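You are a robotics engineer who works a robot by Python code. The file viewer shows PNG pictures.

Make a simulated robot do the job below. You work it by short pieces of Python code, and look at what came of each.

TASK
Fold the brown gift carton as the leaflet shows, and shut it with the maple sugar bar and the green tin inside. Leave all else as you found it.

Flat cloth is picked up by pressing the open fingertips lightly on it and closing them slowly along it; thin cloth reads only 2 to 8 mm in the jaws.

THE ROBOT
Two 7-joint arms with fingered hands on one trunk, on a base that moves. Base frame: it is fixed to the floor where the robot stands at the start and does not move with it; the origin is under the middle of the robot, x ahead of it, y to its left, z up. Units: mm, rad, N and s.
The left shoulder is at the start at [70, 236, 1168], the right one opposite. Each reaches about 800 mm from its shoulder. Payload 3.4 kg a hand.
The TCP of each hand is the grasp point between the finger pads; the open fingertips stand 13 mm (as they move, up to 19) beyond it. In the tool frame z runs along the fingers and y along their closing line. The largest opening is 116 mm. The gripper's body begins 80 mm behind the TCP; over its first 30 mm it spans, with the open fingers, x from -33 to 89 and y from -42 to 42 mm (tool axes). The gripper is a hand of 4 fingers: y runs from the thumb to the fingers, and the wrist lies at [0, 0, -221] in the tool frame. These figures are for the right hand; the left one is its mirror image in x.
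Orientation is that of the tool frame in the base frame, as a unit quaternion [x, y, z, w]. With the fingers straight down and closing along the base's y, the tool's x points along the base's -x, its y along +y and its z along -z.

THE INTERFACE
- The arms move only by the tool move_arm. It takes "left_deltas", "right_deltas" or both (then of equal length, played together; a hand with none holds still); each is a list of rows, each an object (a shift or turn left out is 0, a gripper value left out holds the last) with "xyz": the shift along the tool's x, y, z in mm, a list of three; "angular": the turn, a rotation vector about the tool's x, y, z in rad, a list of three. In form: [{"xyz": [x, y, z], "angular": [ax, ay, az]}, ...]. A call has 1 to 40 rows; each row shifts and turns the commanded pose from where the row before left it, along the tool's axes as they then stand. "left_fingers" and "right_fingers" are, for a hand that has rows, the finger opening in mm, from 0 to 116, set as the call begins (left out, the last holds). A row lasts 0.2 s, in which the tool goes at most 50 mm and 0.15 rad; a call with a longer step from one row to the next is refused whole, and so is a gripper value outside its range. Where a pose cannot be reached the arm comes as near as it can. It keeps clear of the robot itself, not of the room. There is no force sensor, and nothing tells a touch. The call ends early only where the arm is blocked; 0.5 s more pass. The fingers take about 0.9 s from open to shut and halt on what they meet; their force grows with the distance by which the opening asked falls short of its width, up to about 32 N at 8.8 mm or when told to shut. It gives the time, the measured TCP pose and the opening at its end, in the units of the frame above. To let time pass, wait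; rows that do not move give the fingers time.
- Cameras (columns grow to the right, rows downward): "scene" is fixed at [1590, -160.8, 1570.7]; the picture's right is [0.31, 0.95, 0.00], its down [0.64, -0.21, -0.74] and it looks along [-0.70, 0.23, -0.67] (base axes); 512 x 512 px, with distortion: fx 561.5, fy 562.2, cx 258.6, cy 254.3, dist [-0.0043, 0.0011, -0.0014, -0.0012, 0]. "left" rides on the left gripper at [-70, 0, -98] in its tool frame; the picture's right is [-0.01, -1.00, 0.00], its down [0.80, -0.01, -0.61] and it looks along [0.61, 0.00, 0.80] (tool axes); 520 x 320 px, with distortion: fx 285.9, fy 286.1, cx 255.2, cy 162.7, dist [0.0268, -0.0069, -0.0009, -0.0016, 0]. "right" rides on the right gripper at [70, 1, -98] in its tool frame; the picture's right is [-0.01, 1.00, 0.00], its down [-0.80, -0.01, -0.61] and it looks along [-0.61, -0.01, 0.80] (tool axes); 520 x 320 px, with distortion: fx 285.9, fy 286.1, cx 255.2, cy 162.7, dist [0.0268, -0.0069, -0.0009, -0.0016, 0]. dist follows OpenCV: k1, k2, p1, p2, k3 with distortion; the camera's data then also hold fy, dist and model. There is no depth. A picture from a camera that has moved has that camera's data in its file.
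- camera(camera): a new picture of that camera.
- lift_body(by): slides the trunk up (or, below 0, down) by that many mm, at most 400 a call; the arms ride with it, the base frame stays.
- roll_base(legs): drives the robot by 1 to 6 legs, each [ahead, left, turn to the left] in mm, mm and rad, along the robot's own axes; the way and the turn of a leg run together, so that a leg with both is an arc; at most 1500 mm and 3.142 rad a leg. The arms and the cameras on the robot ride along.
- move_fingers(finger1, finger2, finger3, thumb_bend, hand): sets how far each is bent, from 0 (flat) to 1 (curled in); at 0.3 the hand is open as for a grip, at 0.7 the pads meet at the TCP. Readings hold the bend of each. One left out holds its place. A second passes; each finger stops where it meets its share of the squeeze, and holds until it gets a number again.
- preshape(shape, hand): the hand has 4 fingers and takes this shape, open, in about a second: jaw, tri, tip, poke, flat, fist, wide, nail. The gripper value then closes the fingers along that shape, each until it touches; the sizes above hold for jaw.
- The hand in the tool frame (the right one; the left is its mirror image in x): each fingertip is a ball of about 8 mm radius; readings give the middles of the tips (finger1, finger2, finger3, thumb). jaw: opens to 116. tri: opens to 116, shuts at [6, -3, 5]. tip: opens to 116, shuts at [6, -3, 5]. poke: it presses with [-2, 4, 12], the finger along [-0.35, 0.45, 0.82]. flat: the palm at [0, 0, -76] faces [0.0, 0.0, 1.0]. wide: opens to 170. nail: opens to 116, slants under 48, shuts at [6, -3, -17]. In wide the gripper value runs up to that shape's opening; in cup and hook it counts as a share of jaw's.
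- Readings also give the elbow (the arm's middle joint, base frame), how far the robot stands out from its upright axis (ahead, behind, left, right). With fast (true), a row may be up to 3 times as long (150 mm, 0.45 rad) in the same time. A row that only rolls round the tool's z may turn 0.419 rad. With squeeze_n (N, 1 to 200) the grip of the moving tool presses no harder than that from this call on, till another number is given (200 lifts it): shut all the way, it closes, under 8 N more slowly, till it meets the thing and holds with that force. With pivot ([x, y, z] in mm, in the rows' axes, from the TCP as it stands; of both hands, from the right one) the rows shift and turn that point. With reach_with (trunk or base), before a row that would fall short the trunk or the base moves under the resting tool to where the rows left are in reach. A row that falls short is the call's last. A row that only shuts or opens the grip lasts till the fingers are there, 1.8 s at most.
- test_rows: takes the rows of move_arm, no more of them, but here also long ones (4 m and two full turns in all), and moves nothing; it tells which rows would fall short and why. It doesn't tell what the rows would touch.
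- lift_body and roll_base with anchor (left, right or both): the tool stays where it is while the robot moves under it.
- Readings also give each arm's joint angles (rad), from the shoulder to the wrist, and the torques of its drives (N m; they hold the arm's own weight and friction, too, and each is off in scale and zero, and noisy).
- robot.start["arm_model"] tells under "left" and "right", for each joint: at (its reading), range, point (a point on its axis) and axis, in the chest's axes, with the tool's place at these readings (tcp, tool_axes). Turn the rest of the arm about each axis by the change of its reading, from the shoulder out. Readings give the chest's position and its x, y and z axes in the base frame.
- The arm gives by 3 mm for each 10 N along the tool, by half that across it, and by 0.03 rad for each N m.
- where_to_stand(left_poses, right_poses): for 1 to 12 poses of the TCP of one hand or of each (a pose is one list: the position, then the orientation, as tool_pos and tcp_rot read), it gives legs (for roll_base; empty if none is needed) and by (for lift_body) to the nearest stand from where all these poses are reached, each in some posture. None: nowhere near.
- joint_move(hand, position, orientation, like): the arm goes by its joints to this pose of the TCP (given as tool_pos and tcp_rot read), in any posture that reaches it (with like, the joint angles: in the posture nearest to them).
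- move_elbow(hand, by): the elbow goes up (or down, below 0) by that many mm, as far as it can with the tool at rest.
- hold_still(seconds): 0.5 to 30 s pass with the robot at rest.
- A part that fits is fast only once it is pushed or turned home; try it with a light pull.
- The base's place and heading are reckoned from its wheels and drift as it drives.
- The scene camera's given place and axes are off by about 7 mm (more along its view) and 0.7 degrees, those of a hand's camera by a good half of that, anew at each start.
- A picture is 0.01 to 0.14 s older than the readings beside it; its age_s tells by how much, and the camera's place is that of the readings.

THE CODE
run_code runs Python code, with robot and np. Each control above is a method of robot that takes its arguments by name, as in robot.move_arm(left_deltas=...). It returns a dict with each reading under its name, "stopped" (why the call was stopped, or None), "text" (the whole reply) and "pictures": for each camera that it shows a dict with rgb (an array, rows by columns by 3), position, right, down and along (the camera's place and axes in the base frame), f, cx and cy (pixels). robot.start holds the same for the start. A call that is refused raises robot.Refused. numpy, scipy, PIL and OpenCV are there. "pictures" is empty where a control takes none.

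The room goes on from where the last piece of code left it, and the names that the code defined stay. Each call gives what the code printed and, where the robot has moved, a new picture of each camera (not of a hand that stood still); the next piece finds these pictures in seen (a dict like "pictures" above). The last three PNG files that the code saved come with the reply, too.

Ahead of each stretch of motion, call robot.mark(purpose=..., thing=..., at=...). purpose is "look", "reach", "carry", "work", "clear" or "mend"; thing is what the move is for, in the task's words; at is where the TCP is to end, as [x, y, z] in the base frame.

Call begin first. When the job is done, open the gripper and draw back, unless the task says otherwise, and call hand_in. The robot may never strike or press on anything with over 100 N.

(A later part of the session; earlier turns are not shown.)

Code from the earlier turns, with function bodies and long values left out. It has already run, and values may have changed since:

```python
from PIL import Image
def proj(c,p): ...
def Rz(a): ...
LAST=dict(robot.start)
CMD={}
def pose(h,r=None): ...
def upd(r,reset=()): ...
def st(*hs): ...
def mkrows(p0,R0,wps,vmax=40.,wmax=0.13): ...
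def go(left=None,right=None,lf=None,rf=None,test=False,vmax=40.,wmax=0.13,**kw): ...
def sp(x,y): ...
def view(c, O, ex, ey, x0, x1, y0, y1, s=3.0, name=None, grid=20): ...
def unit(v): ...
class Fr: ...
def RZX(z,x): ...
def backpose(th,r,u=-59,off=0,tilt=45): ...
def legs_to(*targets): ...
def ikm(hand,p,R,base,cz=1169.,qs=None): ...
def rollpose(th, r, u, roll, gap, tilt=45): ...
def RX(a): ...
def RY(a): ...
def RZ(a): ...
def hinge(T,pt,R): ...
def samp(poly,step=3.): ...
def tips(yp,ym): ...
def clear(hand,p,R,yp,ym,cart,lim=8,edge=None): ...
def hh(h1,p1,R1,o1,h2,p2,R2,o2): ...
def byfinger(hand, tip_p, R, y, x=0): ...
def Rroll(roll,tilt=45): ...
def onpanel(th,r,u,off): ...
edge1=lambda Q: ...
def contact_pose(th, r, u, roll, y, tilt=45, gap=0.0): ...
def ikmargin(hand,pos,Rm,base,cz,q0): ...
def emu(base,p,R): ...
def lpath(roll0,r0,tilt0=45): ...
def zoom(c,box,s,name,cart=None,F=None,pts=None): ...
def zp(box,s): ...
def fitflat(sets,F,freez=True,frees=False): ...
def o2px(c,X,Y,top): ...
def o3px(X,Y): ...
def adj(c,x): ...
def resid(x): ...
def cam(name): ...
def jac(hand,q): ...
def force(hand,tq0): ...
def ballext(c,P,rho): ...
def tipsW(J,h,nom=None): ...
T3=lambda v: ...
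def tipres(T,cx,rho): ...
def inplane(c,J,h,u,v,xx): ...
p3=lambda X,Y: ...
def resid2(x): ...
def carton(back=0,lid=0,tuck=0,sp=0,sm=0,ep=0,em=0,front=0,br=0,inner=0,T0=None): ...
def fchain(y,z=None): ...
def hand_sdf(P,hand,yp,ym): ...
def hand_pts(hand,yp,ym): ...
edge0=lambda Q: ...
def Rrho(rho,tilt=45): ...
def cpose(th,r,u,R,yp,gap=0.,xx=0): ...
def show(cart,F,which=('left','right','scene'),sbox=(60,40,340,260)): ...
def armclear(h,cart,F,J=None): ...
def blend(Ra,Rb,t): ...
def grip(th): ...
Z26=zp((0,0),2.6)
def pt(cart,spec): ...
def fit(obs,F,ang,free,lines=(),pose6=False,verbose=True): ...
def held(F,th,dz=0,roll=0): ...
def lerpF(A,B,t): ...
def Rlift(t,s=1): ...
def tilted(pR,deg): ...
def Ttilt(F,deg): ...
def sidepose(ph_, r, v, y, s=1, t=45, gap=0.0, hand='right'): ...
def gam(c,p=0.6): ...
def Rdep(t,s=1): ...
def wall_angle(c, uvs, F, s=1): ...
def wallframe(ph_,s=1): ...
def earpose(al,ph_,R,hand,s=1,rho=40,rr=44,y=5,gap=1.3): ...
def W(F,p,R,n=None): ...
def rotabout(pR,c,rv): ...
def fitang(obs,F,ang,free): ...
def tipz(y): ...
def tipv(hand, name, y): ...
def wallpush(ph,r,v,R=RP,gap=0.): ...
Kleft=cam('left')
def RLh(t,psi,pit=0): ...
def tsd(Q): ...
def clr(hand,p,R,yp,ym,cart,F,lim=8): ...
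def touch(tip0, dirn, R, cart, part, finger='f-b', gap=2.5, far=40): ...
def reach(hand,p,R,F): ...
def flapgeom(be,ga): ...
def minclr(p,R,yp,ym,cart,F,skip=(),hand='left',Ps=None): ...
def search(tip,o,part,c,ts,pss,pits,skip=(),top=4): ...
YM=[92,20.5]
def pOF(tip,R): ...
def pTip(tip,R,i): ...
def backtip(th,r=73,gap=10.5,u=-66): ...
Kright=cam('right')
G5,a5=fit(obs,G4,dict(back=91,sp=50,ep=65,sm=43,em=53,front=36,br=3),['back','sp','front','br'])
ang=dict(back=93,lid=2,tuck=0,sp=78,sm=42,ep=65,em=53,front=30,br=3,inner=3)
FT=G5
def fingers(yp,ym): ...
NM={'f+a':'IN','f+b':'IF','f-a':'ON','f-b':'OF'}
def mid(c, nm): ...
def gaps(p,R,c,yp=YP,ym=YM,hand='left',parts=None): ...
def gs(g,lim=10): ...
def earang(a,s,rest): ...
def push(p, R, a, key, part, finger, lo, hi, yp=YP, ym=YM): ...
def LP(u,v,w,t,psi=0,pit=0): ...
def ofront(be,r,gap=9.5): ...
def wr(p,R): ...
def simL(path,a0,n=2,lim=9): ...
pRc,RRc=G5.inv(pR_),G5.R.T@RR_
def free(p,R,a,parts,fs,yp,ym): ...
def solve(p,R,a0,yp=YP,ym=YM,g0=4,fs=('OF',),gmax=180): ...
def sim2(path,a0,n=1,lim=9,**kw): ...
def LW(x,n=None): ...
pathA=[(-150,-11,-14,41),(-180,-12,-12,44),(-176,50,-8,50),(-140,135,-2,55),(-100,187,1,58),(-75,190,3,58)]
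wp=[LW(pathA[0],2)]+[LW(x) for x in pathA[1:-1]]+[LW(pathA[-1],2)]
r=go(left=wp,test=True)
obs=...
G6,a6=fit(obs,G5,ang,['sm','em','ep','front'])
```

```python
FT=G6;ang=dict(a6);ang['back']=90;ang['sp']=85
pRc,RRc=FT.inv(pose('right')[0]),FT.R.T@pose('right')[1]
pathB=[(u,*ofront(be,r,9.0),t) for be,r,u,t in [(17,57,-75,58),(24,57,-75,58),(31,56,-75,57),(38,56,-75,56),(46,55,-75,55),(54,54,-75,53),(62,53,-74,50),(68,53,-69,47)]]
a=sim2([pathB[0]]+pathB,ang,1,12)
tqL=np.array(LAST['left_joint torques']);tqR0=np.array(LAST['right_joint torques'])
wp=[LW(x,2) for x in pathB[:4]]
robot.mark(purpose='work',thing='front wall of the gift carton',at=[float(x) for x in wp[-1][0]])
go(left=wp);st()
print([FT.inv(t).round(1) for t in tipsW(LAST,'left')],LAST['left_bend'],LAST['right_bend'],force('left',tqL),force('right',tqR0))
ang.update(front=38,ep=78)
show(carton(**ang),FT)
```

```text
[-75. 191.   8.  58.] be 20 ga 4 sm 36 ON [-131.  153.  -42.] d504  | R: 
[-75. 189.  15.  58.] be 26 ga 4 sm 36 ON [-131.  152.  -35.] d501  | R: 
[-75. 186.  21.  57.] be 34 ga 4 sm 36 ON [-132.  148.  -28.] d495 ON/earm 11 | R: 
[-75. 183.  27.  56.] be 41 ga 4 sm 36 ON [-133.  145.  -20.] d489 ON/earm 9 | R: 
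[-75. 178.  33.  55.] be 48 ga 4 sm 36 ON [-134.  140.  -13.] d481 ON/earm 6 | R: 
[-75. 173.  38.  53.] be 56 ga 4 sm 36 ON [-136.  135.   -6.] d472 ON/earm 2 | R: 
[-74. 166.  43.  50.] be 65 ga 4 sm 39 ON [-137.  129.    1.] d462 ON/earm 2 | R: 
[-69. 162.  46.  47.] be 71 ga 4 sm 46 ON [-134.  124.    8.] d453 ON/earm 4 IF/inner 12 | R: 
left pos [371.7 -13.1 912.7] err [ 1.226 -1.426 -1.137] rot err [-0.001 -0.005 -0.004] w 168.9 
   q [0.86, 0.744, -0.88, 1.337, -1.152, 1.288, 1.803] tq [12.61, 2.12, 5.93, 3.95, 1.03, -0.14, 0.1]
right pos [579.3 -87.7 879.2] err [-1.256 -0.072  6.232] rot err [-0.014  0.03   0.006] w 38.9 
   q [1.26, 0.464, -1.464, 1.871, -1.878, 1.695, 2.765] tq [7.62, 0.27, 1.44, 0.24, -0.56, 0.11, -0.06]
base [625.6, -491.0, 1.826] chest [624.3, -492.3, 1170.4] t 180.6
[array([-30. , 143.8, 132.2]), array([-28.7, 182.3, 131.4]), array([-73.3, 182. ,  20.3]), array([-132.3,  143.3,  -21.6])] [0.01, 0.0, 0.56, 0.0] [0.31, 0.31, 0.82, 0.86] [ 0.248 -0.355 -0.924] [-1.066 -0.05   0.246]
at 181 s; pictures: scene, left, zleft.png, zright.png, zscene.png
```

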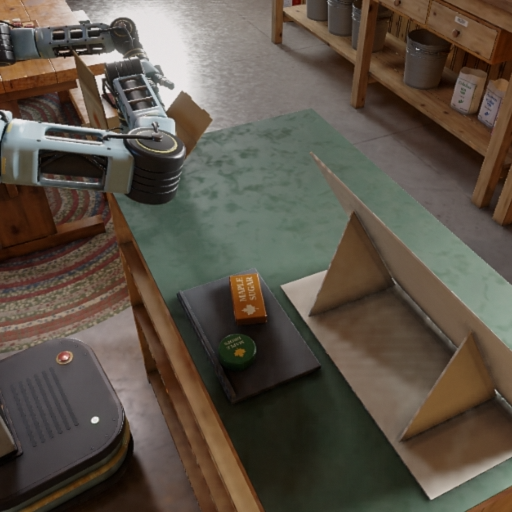

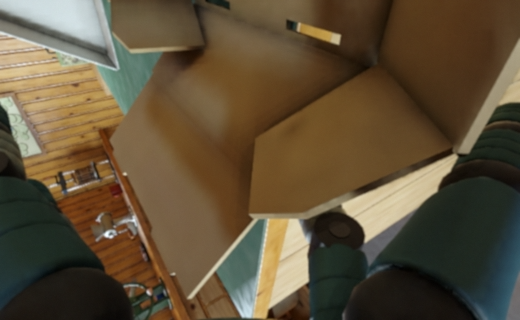

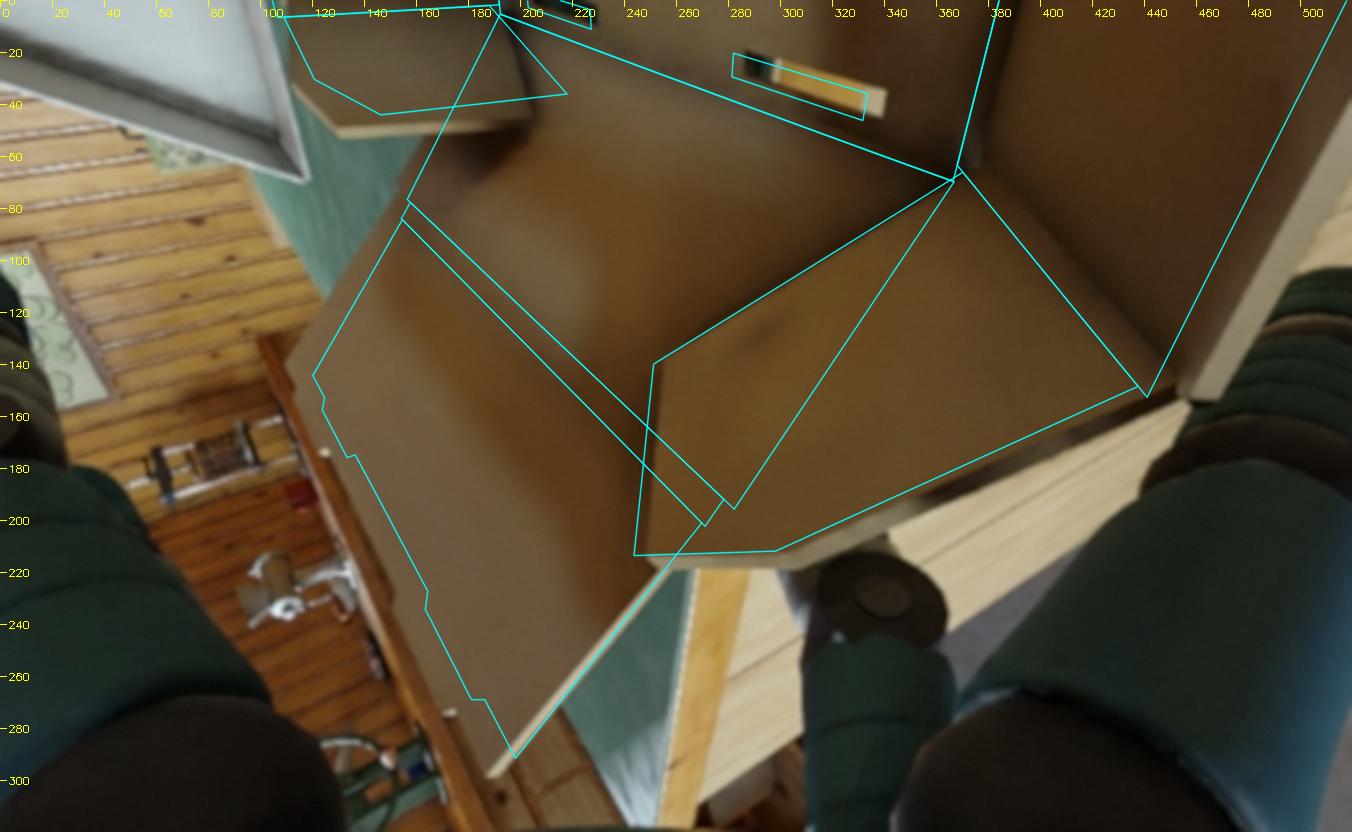

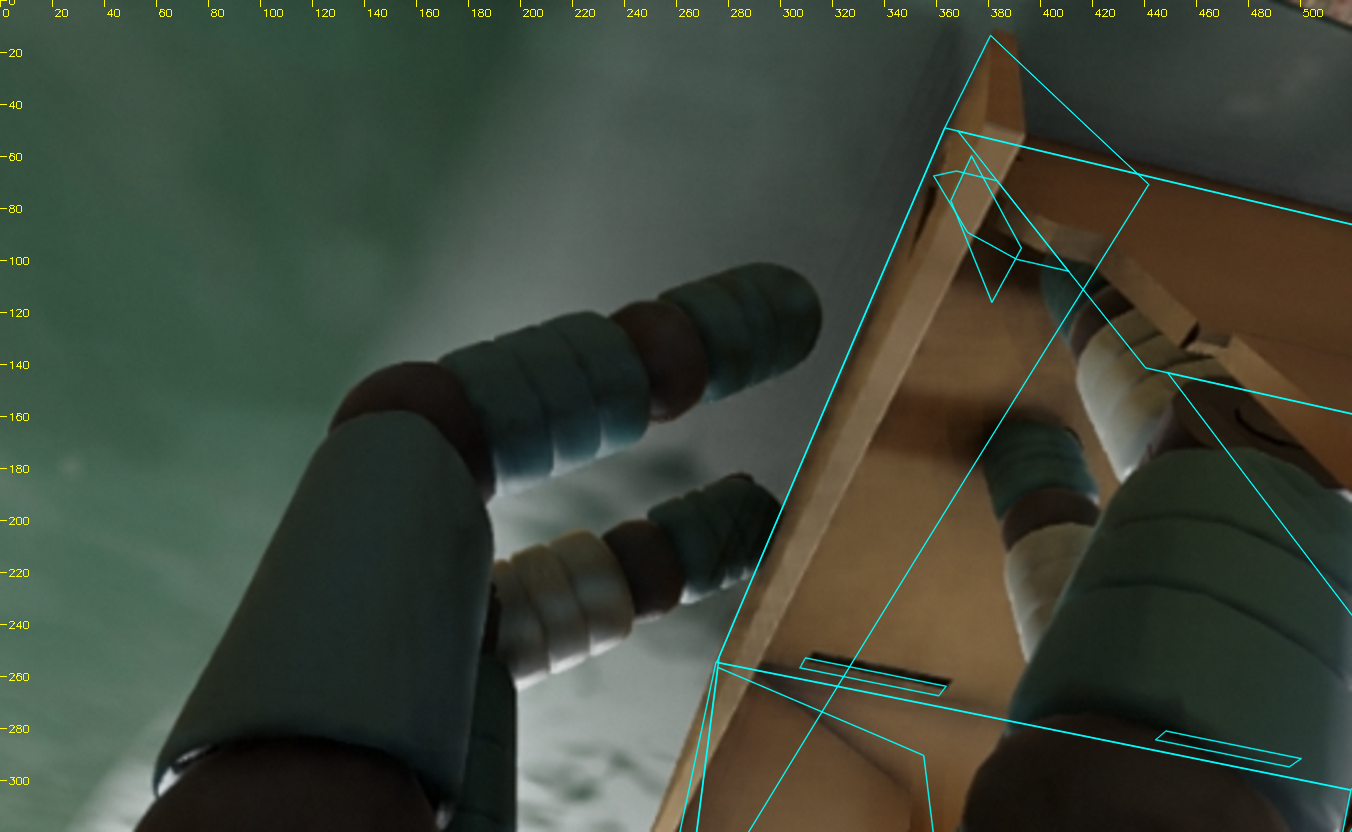

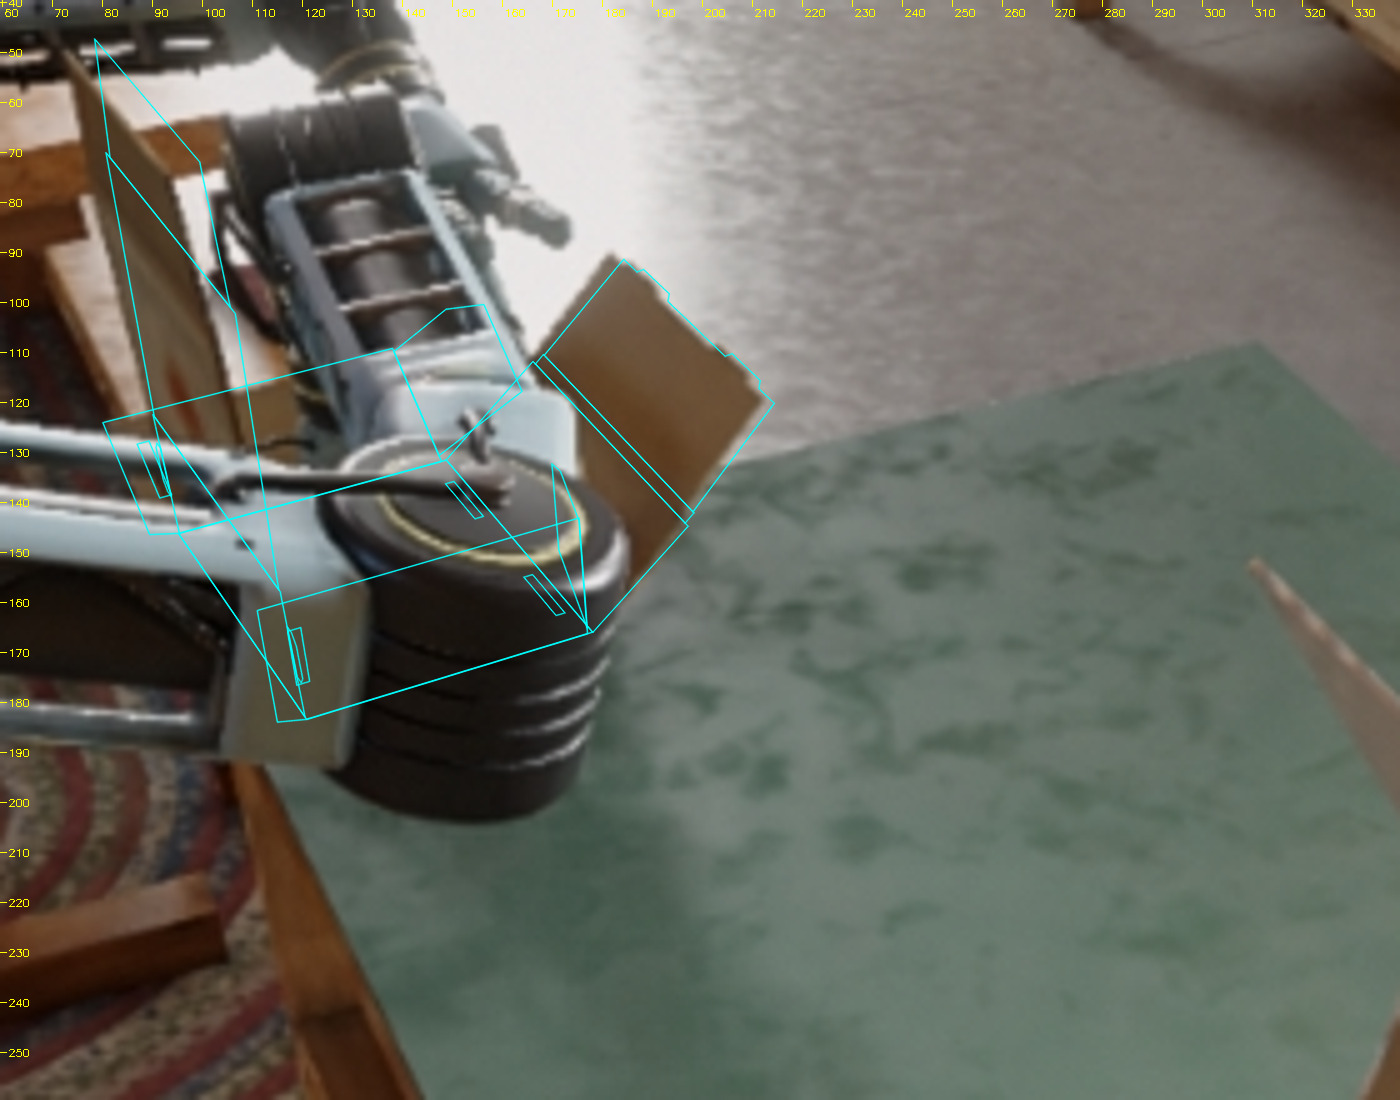

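```python
import linecache,re
keys=[k for k in linecache.cache if not k.endswith('.py') or 'site-packages' not in k and 'lib/python' not in k]
print(len(keys),keys[:3],keys[-3:])
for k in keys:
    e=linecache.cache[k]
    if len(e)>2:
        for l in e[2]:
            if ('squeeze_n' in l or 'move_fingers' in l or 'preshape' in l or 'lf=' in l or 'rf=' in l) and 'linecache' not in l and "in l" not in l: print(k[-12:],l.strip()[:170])
zoom(Kright,(335,0,455,150),8,'a.png')
im=np.array(Image.open('a.png')).astype(float);im=(255*(im/255)**0.55).astype(np.uint8);Image.fromarray(im).save('a.png')
```

```text
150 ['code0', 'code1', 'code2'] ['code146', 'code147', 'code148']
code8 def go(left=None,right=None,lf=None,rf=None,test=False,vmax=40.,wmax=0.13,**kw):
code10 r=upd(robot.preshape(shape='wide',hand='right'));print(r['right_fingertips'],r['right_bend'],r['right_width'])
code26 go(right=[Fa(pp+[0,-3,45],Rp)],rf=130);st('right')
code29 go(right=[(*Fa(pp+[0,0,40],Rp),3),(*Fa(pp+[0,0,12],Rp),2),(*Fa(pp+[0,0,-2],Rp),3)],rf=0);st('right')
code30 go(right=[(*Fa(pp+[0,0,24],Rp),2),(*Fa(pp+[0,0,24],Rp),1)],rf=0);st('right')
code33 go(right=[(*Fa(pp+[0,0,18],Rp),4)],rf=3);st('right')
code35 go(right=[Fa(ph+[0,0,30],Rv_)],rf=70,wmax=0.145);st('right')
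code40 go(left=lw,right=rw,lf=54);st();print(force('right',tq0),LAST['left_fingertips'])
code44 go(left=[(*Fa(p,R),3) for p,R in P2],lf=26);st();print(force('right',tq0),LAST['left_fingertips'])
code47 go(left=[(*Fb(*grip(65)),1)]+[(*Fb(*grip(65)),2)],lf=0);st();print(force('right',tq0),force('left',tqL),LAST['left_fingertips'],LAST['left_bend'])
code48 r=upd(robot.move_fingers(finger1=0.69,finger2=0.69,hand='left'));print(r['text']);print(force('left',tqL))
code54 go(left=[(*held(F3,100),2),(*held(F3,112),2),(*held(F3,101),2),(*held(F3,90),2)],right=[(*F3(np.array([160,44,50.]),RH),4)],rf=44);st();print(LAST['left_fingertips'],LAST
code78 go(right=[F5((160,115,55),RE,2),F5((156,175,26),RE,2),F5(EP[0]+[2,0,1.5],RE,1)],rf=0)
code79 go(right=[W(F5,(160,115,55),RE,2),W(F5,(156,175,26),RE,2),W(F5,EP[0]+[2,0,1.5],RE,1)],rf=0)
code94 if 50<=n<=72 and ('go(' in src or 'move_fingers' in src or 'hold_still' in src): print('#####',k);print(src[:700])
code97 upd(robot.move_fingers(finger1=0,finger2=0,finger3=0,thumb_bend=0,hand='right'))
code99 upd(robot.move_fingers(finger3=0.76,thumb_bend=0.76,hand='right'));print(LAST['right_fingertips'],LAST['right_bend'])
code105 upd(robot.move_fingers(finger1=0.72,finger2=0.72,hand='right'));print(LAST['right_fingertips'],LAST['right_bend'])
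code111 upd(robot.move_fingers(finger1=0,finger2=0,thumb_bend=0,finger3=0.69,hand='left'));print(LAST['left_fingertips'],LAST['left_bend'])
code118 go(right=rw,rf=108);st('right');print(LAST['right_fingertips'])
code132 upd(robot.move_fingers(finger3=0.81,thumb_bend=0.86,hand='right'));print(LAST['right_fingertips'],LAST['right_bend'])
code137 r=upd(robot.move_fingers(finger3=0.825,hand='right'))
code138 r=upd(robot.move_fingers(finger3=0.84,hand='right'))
at 181 s; pictures: a.png
```

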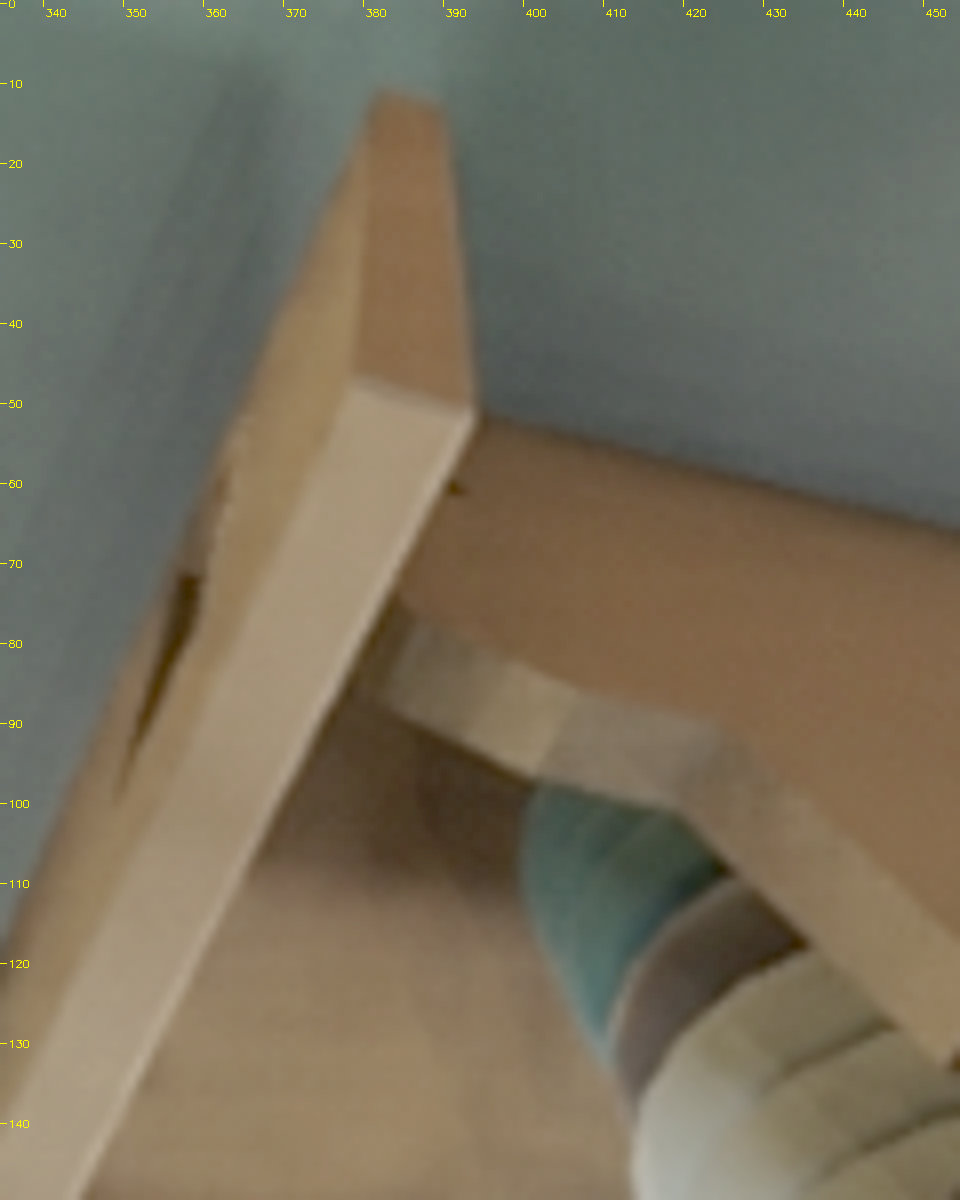

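```python
obs=[(Kleft,('sidem',3),Z26(1178,390)),(Kleft,('earm',4),Z26(661,366)),(Kleft,('earm',3),Z26(647,557)),
(Kleft,('inner',11),Z26(487,775)),(Kleft,('inner',2),Z26(287,365)),(Kleft,('fslot-1',0),Z26(745,50)),(Kleft,('fslot-1',1),Z26(887,90)),(Kleft,('fslot-1',2),Z26(884,116)),
(Kleft,('earp',4),Z26(530,116)),(Kleft,('earp',3),Z26(338,128)),(Kleft,('earp',2),Z26(293,82))]
ang.update(sp=74,ep=68,front=40)
G7,a7=fit(obs,G6,ang,['sm','em','ep','front','sp'])
G7b,a7b,T7=fit(obs,G6,ang,['sm','em','ep','front','sp'],pose6=True)
z8=zp((335,0,455,150),8)
print(fitang([(Kright,('sidep',2),z8(477,410))],G5,ang,['sp']))
zoom(Kleft,(60,0,360,200),4.5,'a.png',carton(**a7),G7)
print(LAST['right_fingertips'],LAST['left_fingertips'])
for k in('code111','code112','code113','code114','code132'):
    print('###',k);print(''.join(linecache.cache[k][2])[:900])
```

```text
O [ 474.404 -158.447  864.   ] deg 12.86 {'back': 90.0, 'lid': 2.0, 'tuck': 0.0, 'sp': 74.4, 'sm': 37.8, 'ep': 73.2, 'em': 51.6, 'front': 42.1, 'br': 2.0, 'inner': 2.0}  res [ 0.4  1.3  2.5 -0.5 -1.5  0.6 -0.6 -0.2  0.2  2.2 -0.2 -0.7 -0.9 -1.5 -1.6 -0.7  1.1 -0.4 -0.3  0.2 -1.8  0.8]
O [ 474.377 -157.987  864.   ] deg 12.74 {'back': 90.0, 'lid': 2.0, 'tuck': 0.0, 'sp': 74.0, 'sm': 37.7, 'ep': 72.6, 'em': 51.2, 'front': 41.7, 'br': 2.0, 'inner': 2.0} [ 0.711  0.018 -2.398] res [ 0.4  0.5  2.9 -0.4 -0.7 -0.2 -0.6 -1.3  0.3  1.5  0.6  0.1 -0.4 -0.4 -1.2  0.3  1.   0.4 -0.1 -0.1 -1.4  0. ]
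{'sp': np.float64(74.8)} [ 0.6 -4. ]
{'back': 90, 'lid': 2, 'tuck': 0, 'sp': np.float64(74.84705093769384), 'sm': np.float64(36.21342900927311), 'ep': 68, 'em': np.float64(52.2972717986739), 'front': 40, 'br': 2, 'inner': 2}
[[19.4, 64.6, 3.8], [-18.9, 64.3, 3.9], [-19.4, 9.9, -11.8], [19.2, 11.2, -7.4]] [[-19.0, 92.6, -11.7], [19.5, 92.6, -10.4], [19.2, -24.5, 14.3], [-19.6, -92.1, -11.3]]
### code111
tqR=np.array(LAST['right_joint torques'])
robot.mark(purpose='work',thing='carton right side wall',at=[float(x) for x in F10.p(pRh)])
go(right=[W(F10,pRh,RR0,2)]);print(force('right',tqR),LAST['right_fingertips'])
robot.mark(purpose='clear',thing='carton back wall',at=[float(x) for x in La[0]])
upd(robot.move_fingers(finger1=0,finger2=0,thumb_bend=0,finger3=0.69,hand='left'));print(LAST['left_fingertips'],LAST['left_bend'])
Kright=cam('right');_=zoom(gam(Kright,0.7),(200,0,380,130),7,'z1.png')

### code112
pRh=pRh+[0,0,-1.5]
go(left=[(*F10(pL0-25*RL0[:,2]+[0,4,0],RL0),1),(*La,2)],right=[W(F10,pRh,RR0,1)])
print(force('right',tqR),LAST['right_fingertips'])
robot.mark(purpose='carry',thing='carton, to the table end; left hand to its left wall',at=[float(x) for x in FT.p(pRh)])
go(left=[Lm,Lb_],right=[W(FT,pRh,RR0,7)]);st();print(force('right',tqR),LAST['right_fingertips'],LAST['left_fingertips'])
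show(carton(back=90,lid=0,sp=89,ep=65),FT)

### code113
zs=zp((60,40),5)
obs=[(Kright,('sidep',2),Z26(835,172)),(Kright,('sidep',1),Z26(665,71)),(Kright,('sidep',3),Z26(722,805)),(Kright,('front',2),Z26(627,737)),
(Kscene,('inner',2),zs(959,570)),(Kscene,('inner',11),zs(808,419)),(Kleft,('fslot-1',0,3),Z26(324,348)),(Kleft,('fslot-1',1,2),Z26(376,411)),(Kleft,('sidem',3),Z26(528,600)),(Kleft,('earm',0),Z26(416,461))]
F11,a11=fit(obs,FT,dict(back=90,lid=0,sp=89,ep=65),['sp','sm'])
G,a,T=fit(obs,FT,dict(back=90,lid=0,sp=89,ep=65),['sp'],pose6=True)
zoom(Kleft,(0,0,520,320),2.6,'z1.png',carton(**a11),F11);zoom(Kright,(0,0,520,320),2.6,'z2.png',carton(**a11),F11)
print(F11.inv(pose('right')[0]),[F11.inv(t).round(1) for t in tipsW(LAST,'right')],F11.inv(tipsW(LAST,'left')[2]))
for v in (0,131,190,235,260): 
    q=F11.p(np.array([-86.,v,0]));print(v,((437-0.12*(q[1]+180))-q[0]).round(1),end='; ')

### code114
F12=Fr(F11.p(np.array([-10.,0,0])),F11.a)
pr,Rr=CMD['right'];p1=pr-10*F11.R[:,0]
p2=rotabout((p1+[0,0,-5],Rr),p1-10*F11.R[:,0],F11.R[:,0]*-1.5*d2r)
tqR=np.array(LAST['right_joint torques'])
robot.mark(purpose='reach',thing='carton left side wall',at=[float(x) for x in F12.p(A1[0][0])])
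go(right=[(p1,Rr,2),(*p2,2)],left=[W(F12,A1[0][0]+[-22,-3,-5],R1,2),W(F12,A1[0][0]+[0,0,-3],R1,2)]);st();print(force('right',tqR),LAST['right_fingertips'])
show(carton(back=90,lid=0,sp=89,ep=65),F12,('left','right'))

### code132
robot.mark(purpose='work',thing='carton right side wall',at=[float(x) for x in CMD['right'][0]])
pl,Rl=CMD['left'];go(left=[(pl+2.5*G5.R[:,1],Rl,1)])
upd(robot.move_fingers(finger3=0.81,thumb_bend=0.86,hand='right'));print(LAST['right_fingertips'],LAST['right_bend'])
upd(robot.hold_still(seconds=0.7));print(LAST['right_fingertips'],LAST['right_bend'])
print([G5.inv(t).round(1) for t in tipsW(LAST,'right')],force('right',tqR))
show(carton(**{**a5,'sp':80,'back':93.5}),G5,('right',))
at 181 s; pictures: a.png
```

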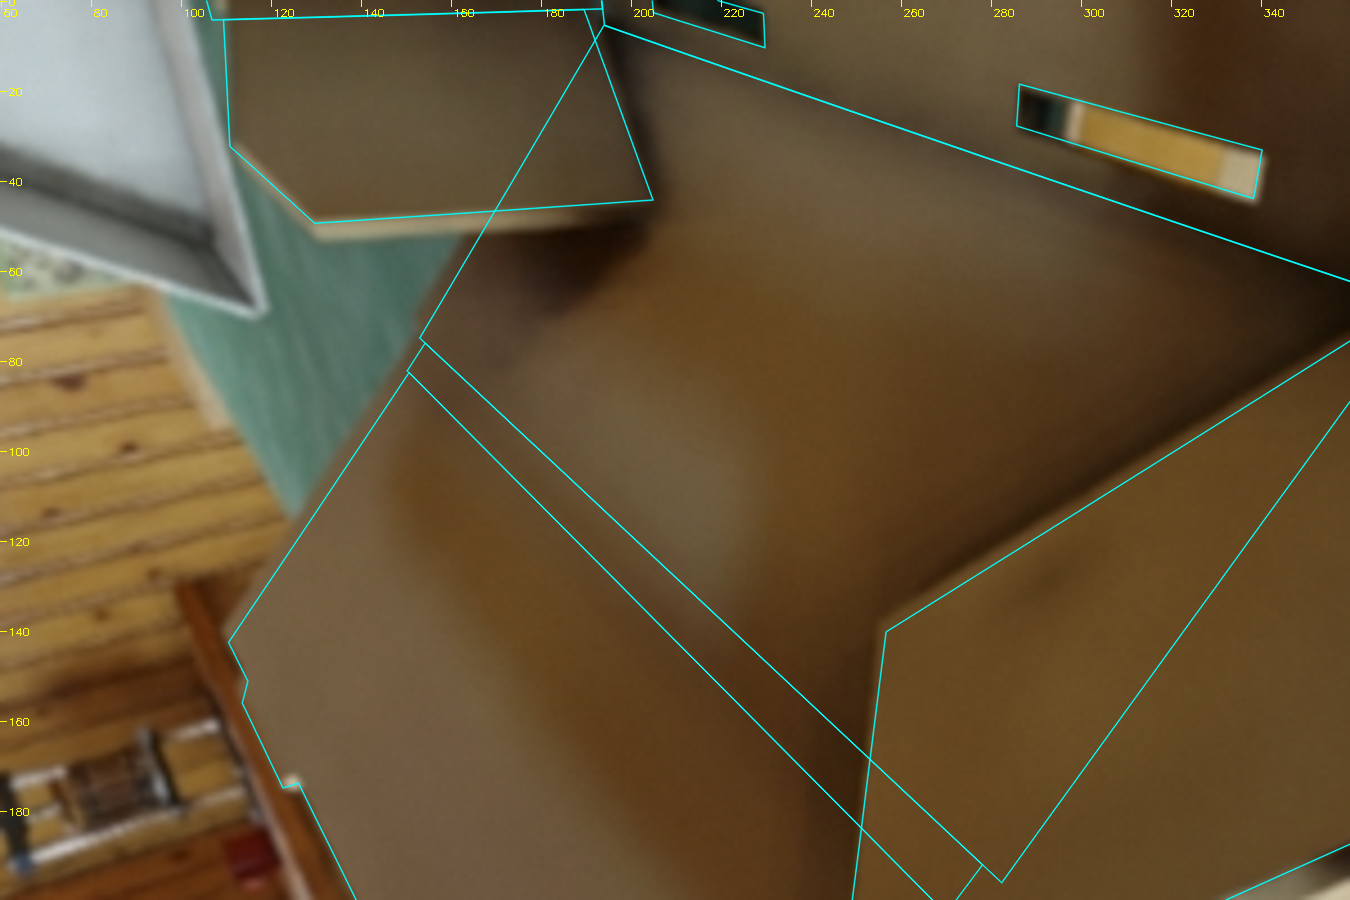

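```python
FT=G7;ang=dict(a7)
robot.mark(purpose='mend',thing='right side wall of the gift carton',at=[float(x) for x in pose('right')[0]])
r=upd(robot.move_fingers(finger3=0.88,hand='right'))
print(LAST['right_bend'],LAST['right_fingertips'],LAST['left_bend'],LAST['left_fingertips'][2])
print([G5.inv(t).round(1) for t in tipsW(LAST,'right')])
ang.update(sp=84,ep=80)
show(carton(**ang),FT,('left','right'))
```

```text
[0.31, 0.31, 0.88, 0.86] [[19.4, 64.6, 3.8], [-18.8, 65.2, 3.5], [-19.0, 16.8, -19.5], [19.2, 11.2, -7.4]] [0.01, 0.0, 0.55, 0.0] [19.5, -24.9, 13.9]
[array([60.3, 12.8,  4.3]), array([50.2, 49.7,  4.5]), array([95. , 61.4, 31.5]), array([110.8,  26. ,  20. ])]
at 182 s; pictures: scene, zleft.png, zright.png
```

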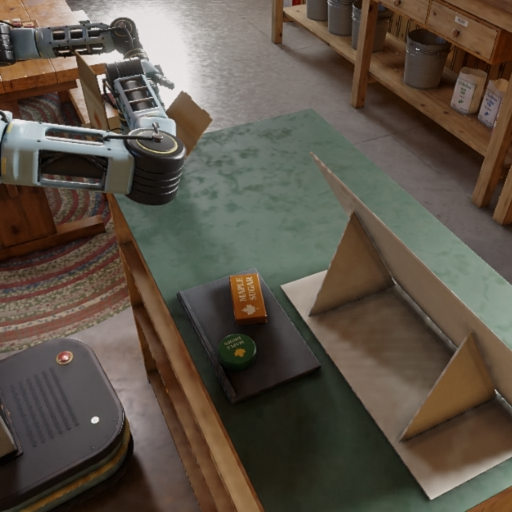

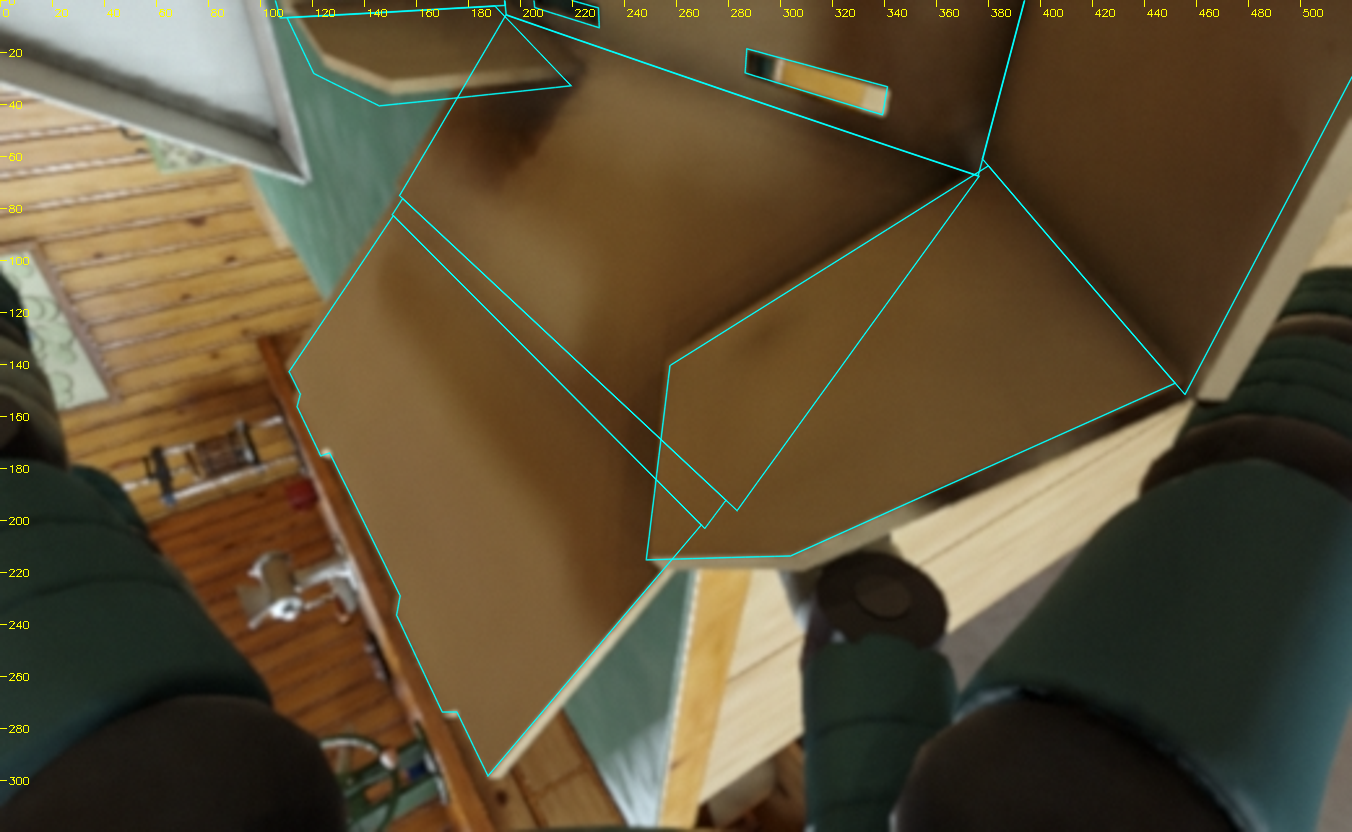

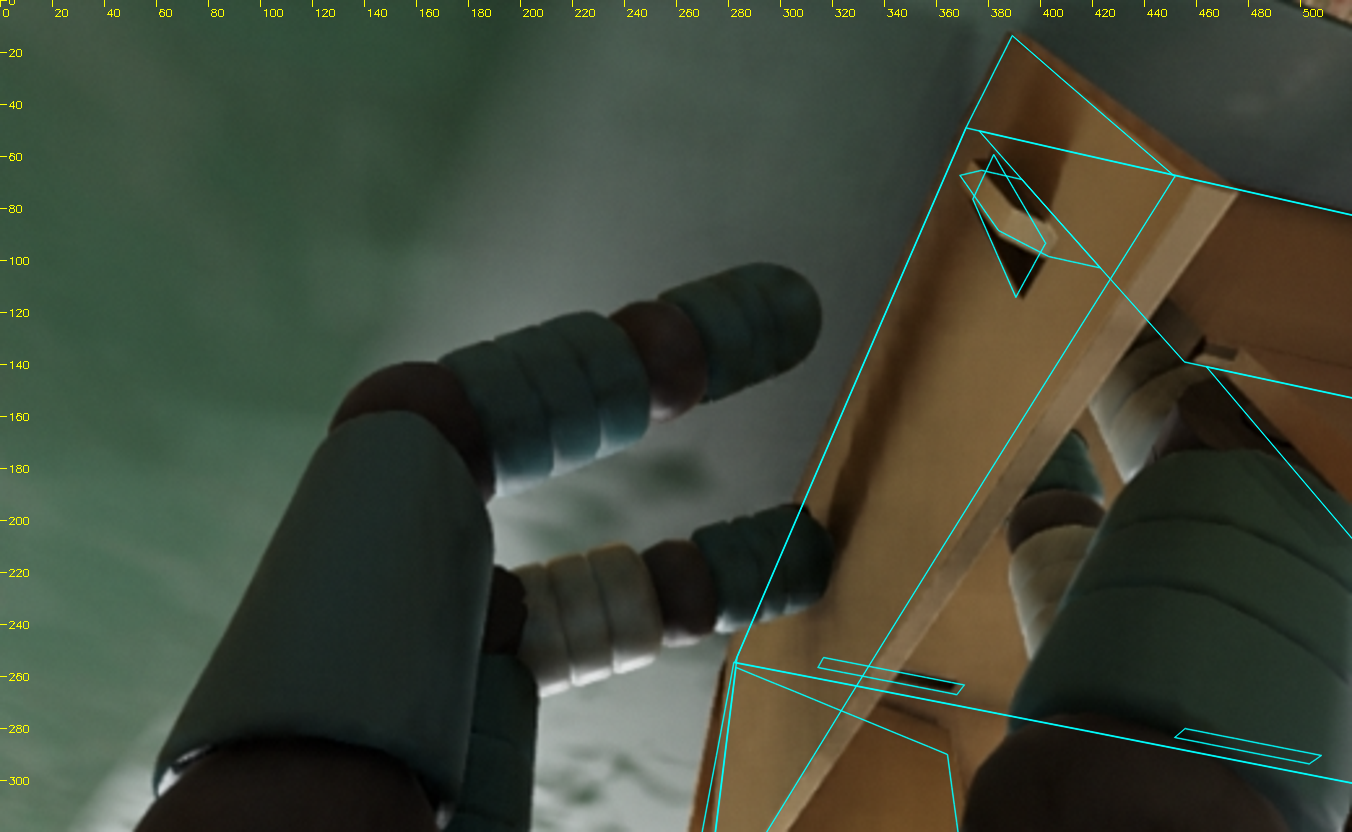

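```python
ZOV={24.7:14.}
def fingers(yp,ym):
    out={};yp=np.broadcast_to(yp,2);ym=np.broadcast_to(ym,2)
    for k,xx,s,y in(('f+a',19,1,yp[0]),('f+b',-19,1,yp[1]),('f-a',19,-1,ym[0]),('f-b',-19,-1,ym[1])):
        out[k]=[np.array([xx,s*q[0],q[1]]) for q in fchain(y,ZOV.get(float(y)))]
    return out
YM[1]=24.7;OFT=np.array([19.2,-24.7,14.])
ang.update(sp=89,ep=85,sm=37)
pc,Rc=FT.inv(CMD['left'][0]),FT.R.T@CMD['left'][1];print(pc+Rc@OFT,FT.inv(tipsW(LAST,'left')[2]))
pathB=[(u,*ofront(be,r,9.0),t) for be,r,u,t in [(38,54,-75,56),(46,53,-75,55),(54,52,-75,53),(62,51,-74,50),(68,50,-69,47)]]+[(-60,157,50,46),(-52,151,58,47),(-46,146,69,51),(-43,143,82,57),(-44,141,94,63),(-45,139,102,67)]
a=sim2([pathB[0]]+pathB,ang,1,12)
```

```text
[-70.689 185.443  21.531] [-69.476 184.065  20.436]
[-75. 182.  26.  56.] be 43 ga 4 sm 37 ON [-133.  143.  -16.] d483 ON/earm 8 | R: 
[-75. 177.  32.  55.] be 51 ga 4 sm 37 ON [-134.  139.   -9.] d476 ON/earm 5 | R: 
[-75. 171.  37.  53.] be 59 ga 4 sm 37 ON [-135.  133.   -2.] d467 ON/earm 1 | R: 
[-74. 165.  41.  50.] be 67 ga 4 sm 40 ON [-136.  127.    5.] d457 ON/earm 2 | R: 
[-69. 161.  43.  47.] be 73 ga 4 sm 47 ON [-133.  122.   11.] d448 ON/earm 5 | R: 
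[-60. 157.  50.  46.] be 79 ga 4 sm 58 ON [-125.  119.   19.] d442 ON/earm 7 | R: 
[-52. 151.  58.  47.] be 85 ga 4 sm 67 ON [-116.  113.   26.] d434  | R: 
[-46. 146.  69.  51.] be 89 ga 4 sm 74 ON [-108.  108.   32.] d430  | R: 
[-43. 143.  82.  57.] be 90 ga 4 sm 82 ON [-101.  105.   39.] d430  | R: 
[-44. 141.  94.  63.] be 90 ga 6 sm 87 ON [-97. 103.  45.] d432  | R: 
[-45. 139. 102.  67.] be 90 ga 8 sm 90 ON [-94. 101.  50.] d433  | R:
at 182 s; pictures: none, as the robot has not moved
```

```python
tqL=np.array(LAST['left_joint torques']);tqR0=np.array(LAST['right_joint torques'])
wp=[LW(x,n) for x,n in zip(pathB[1:8],[1,1,1,1,1,2,2])]
robot.mark(purpose='work',thing='front wall and left side wall of the gift carton',at=[float(x) for x in wp[-1][0]])
go(left=wp);st()
print([FT.inv(t).round(1) for t in tipsW(LAST,'left')],LAST['left_bend'],LAST['right_bend'],force('right',tqR0))
ang.update(front=87,ep=89,sm=73,em=88)
show(carton(**ang),FT)
```

```text
left pos [404.2 -44.9 959.5] err [-1.682 -0.871 -1.506] rot err [ 0.006  0.006 -0.008] w 170.5 
   q [0.908, 0.859, -0.901, 1.67, -1.234, 1.237, 2.094] tq [10.17, 1.32, 5.92, 4.98, 1.61, -0.14, 0.41]
right pos [579.  -89.  878.2] err [-1.556 -1.372  5.232] rot err [-0.016  0.035  0.016] w 38.9 
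   q [1.258, 0.466, -1.466, 1.874, -1.88, 1.691, 2.758] tq [9.09, 1.53, 1.57, -1.72, -1.31, 0.61, 0.29]
base [625.6, -491.0, 1.826] chest [622.9, -492.3, 1170.9] t 184.0
[array([  6.2, 106.4, 174.5]), array([  7.5, 144.9, 173.9]), array([-48. , 146.1,  67.6]), array([-112.6,  108.4,   31.1])] [0.01, 0.0, 0.55, 0.0] [0.31, 0.3, 0.89, 0.86] [-2.647 -4.408  0.823]
at 185 s; pictures: scene, left, zleft.png, zright.png, zscene.png
```

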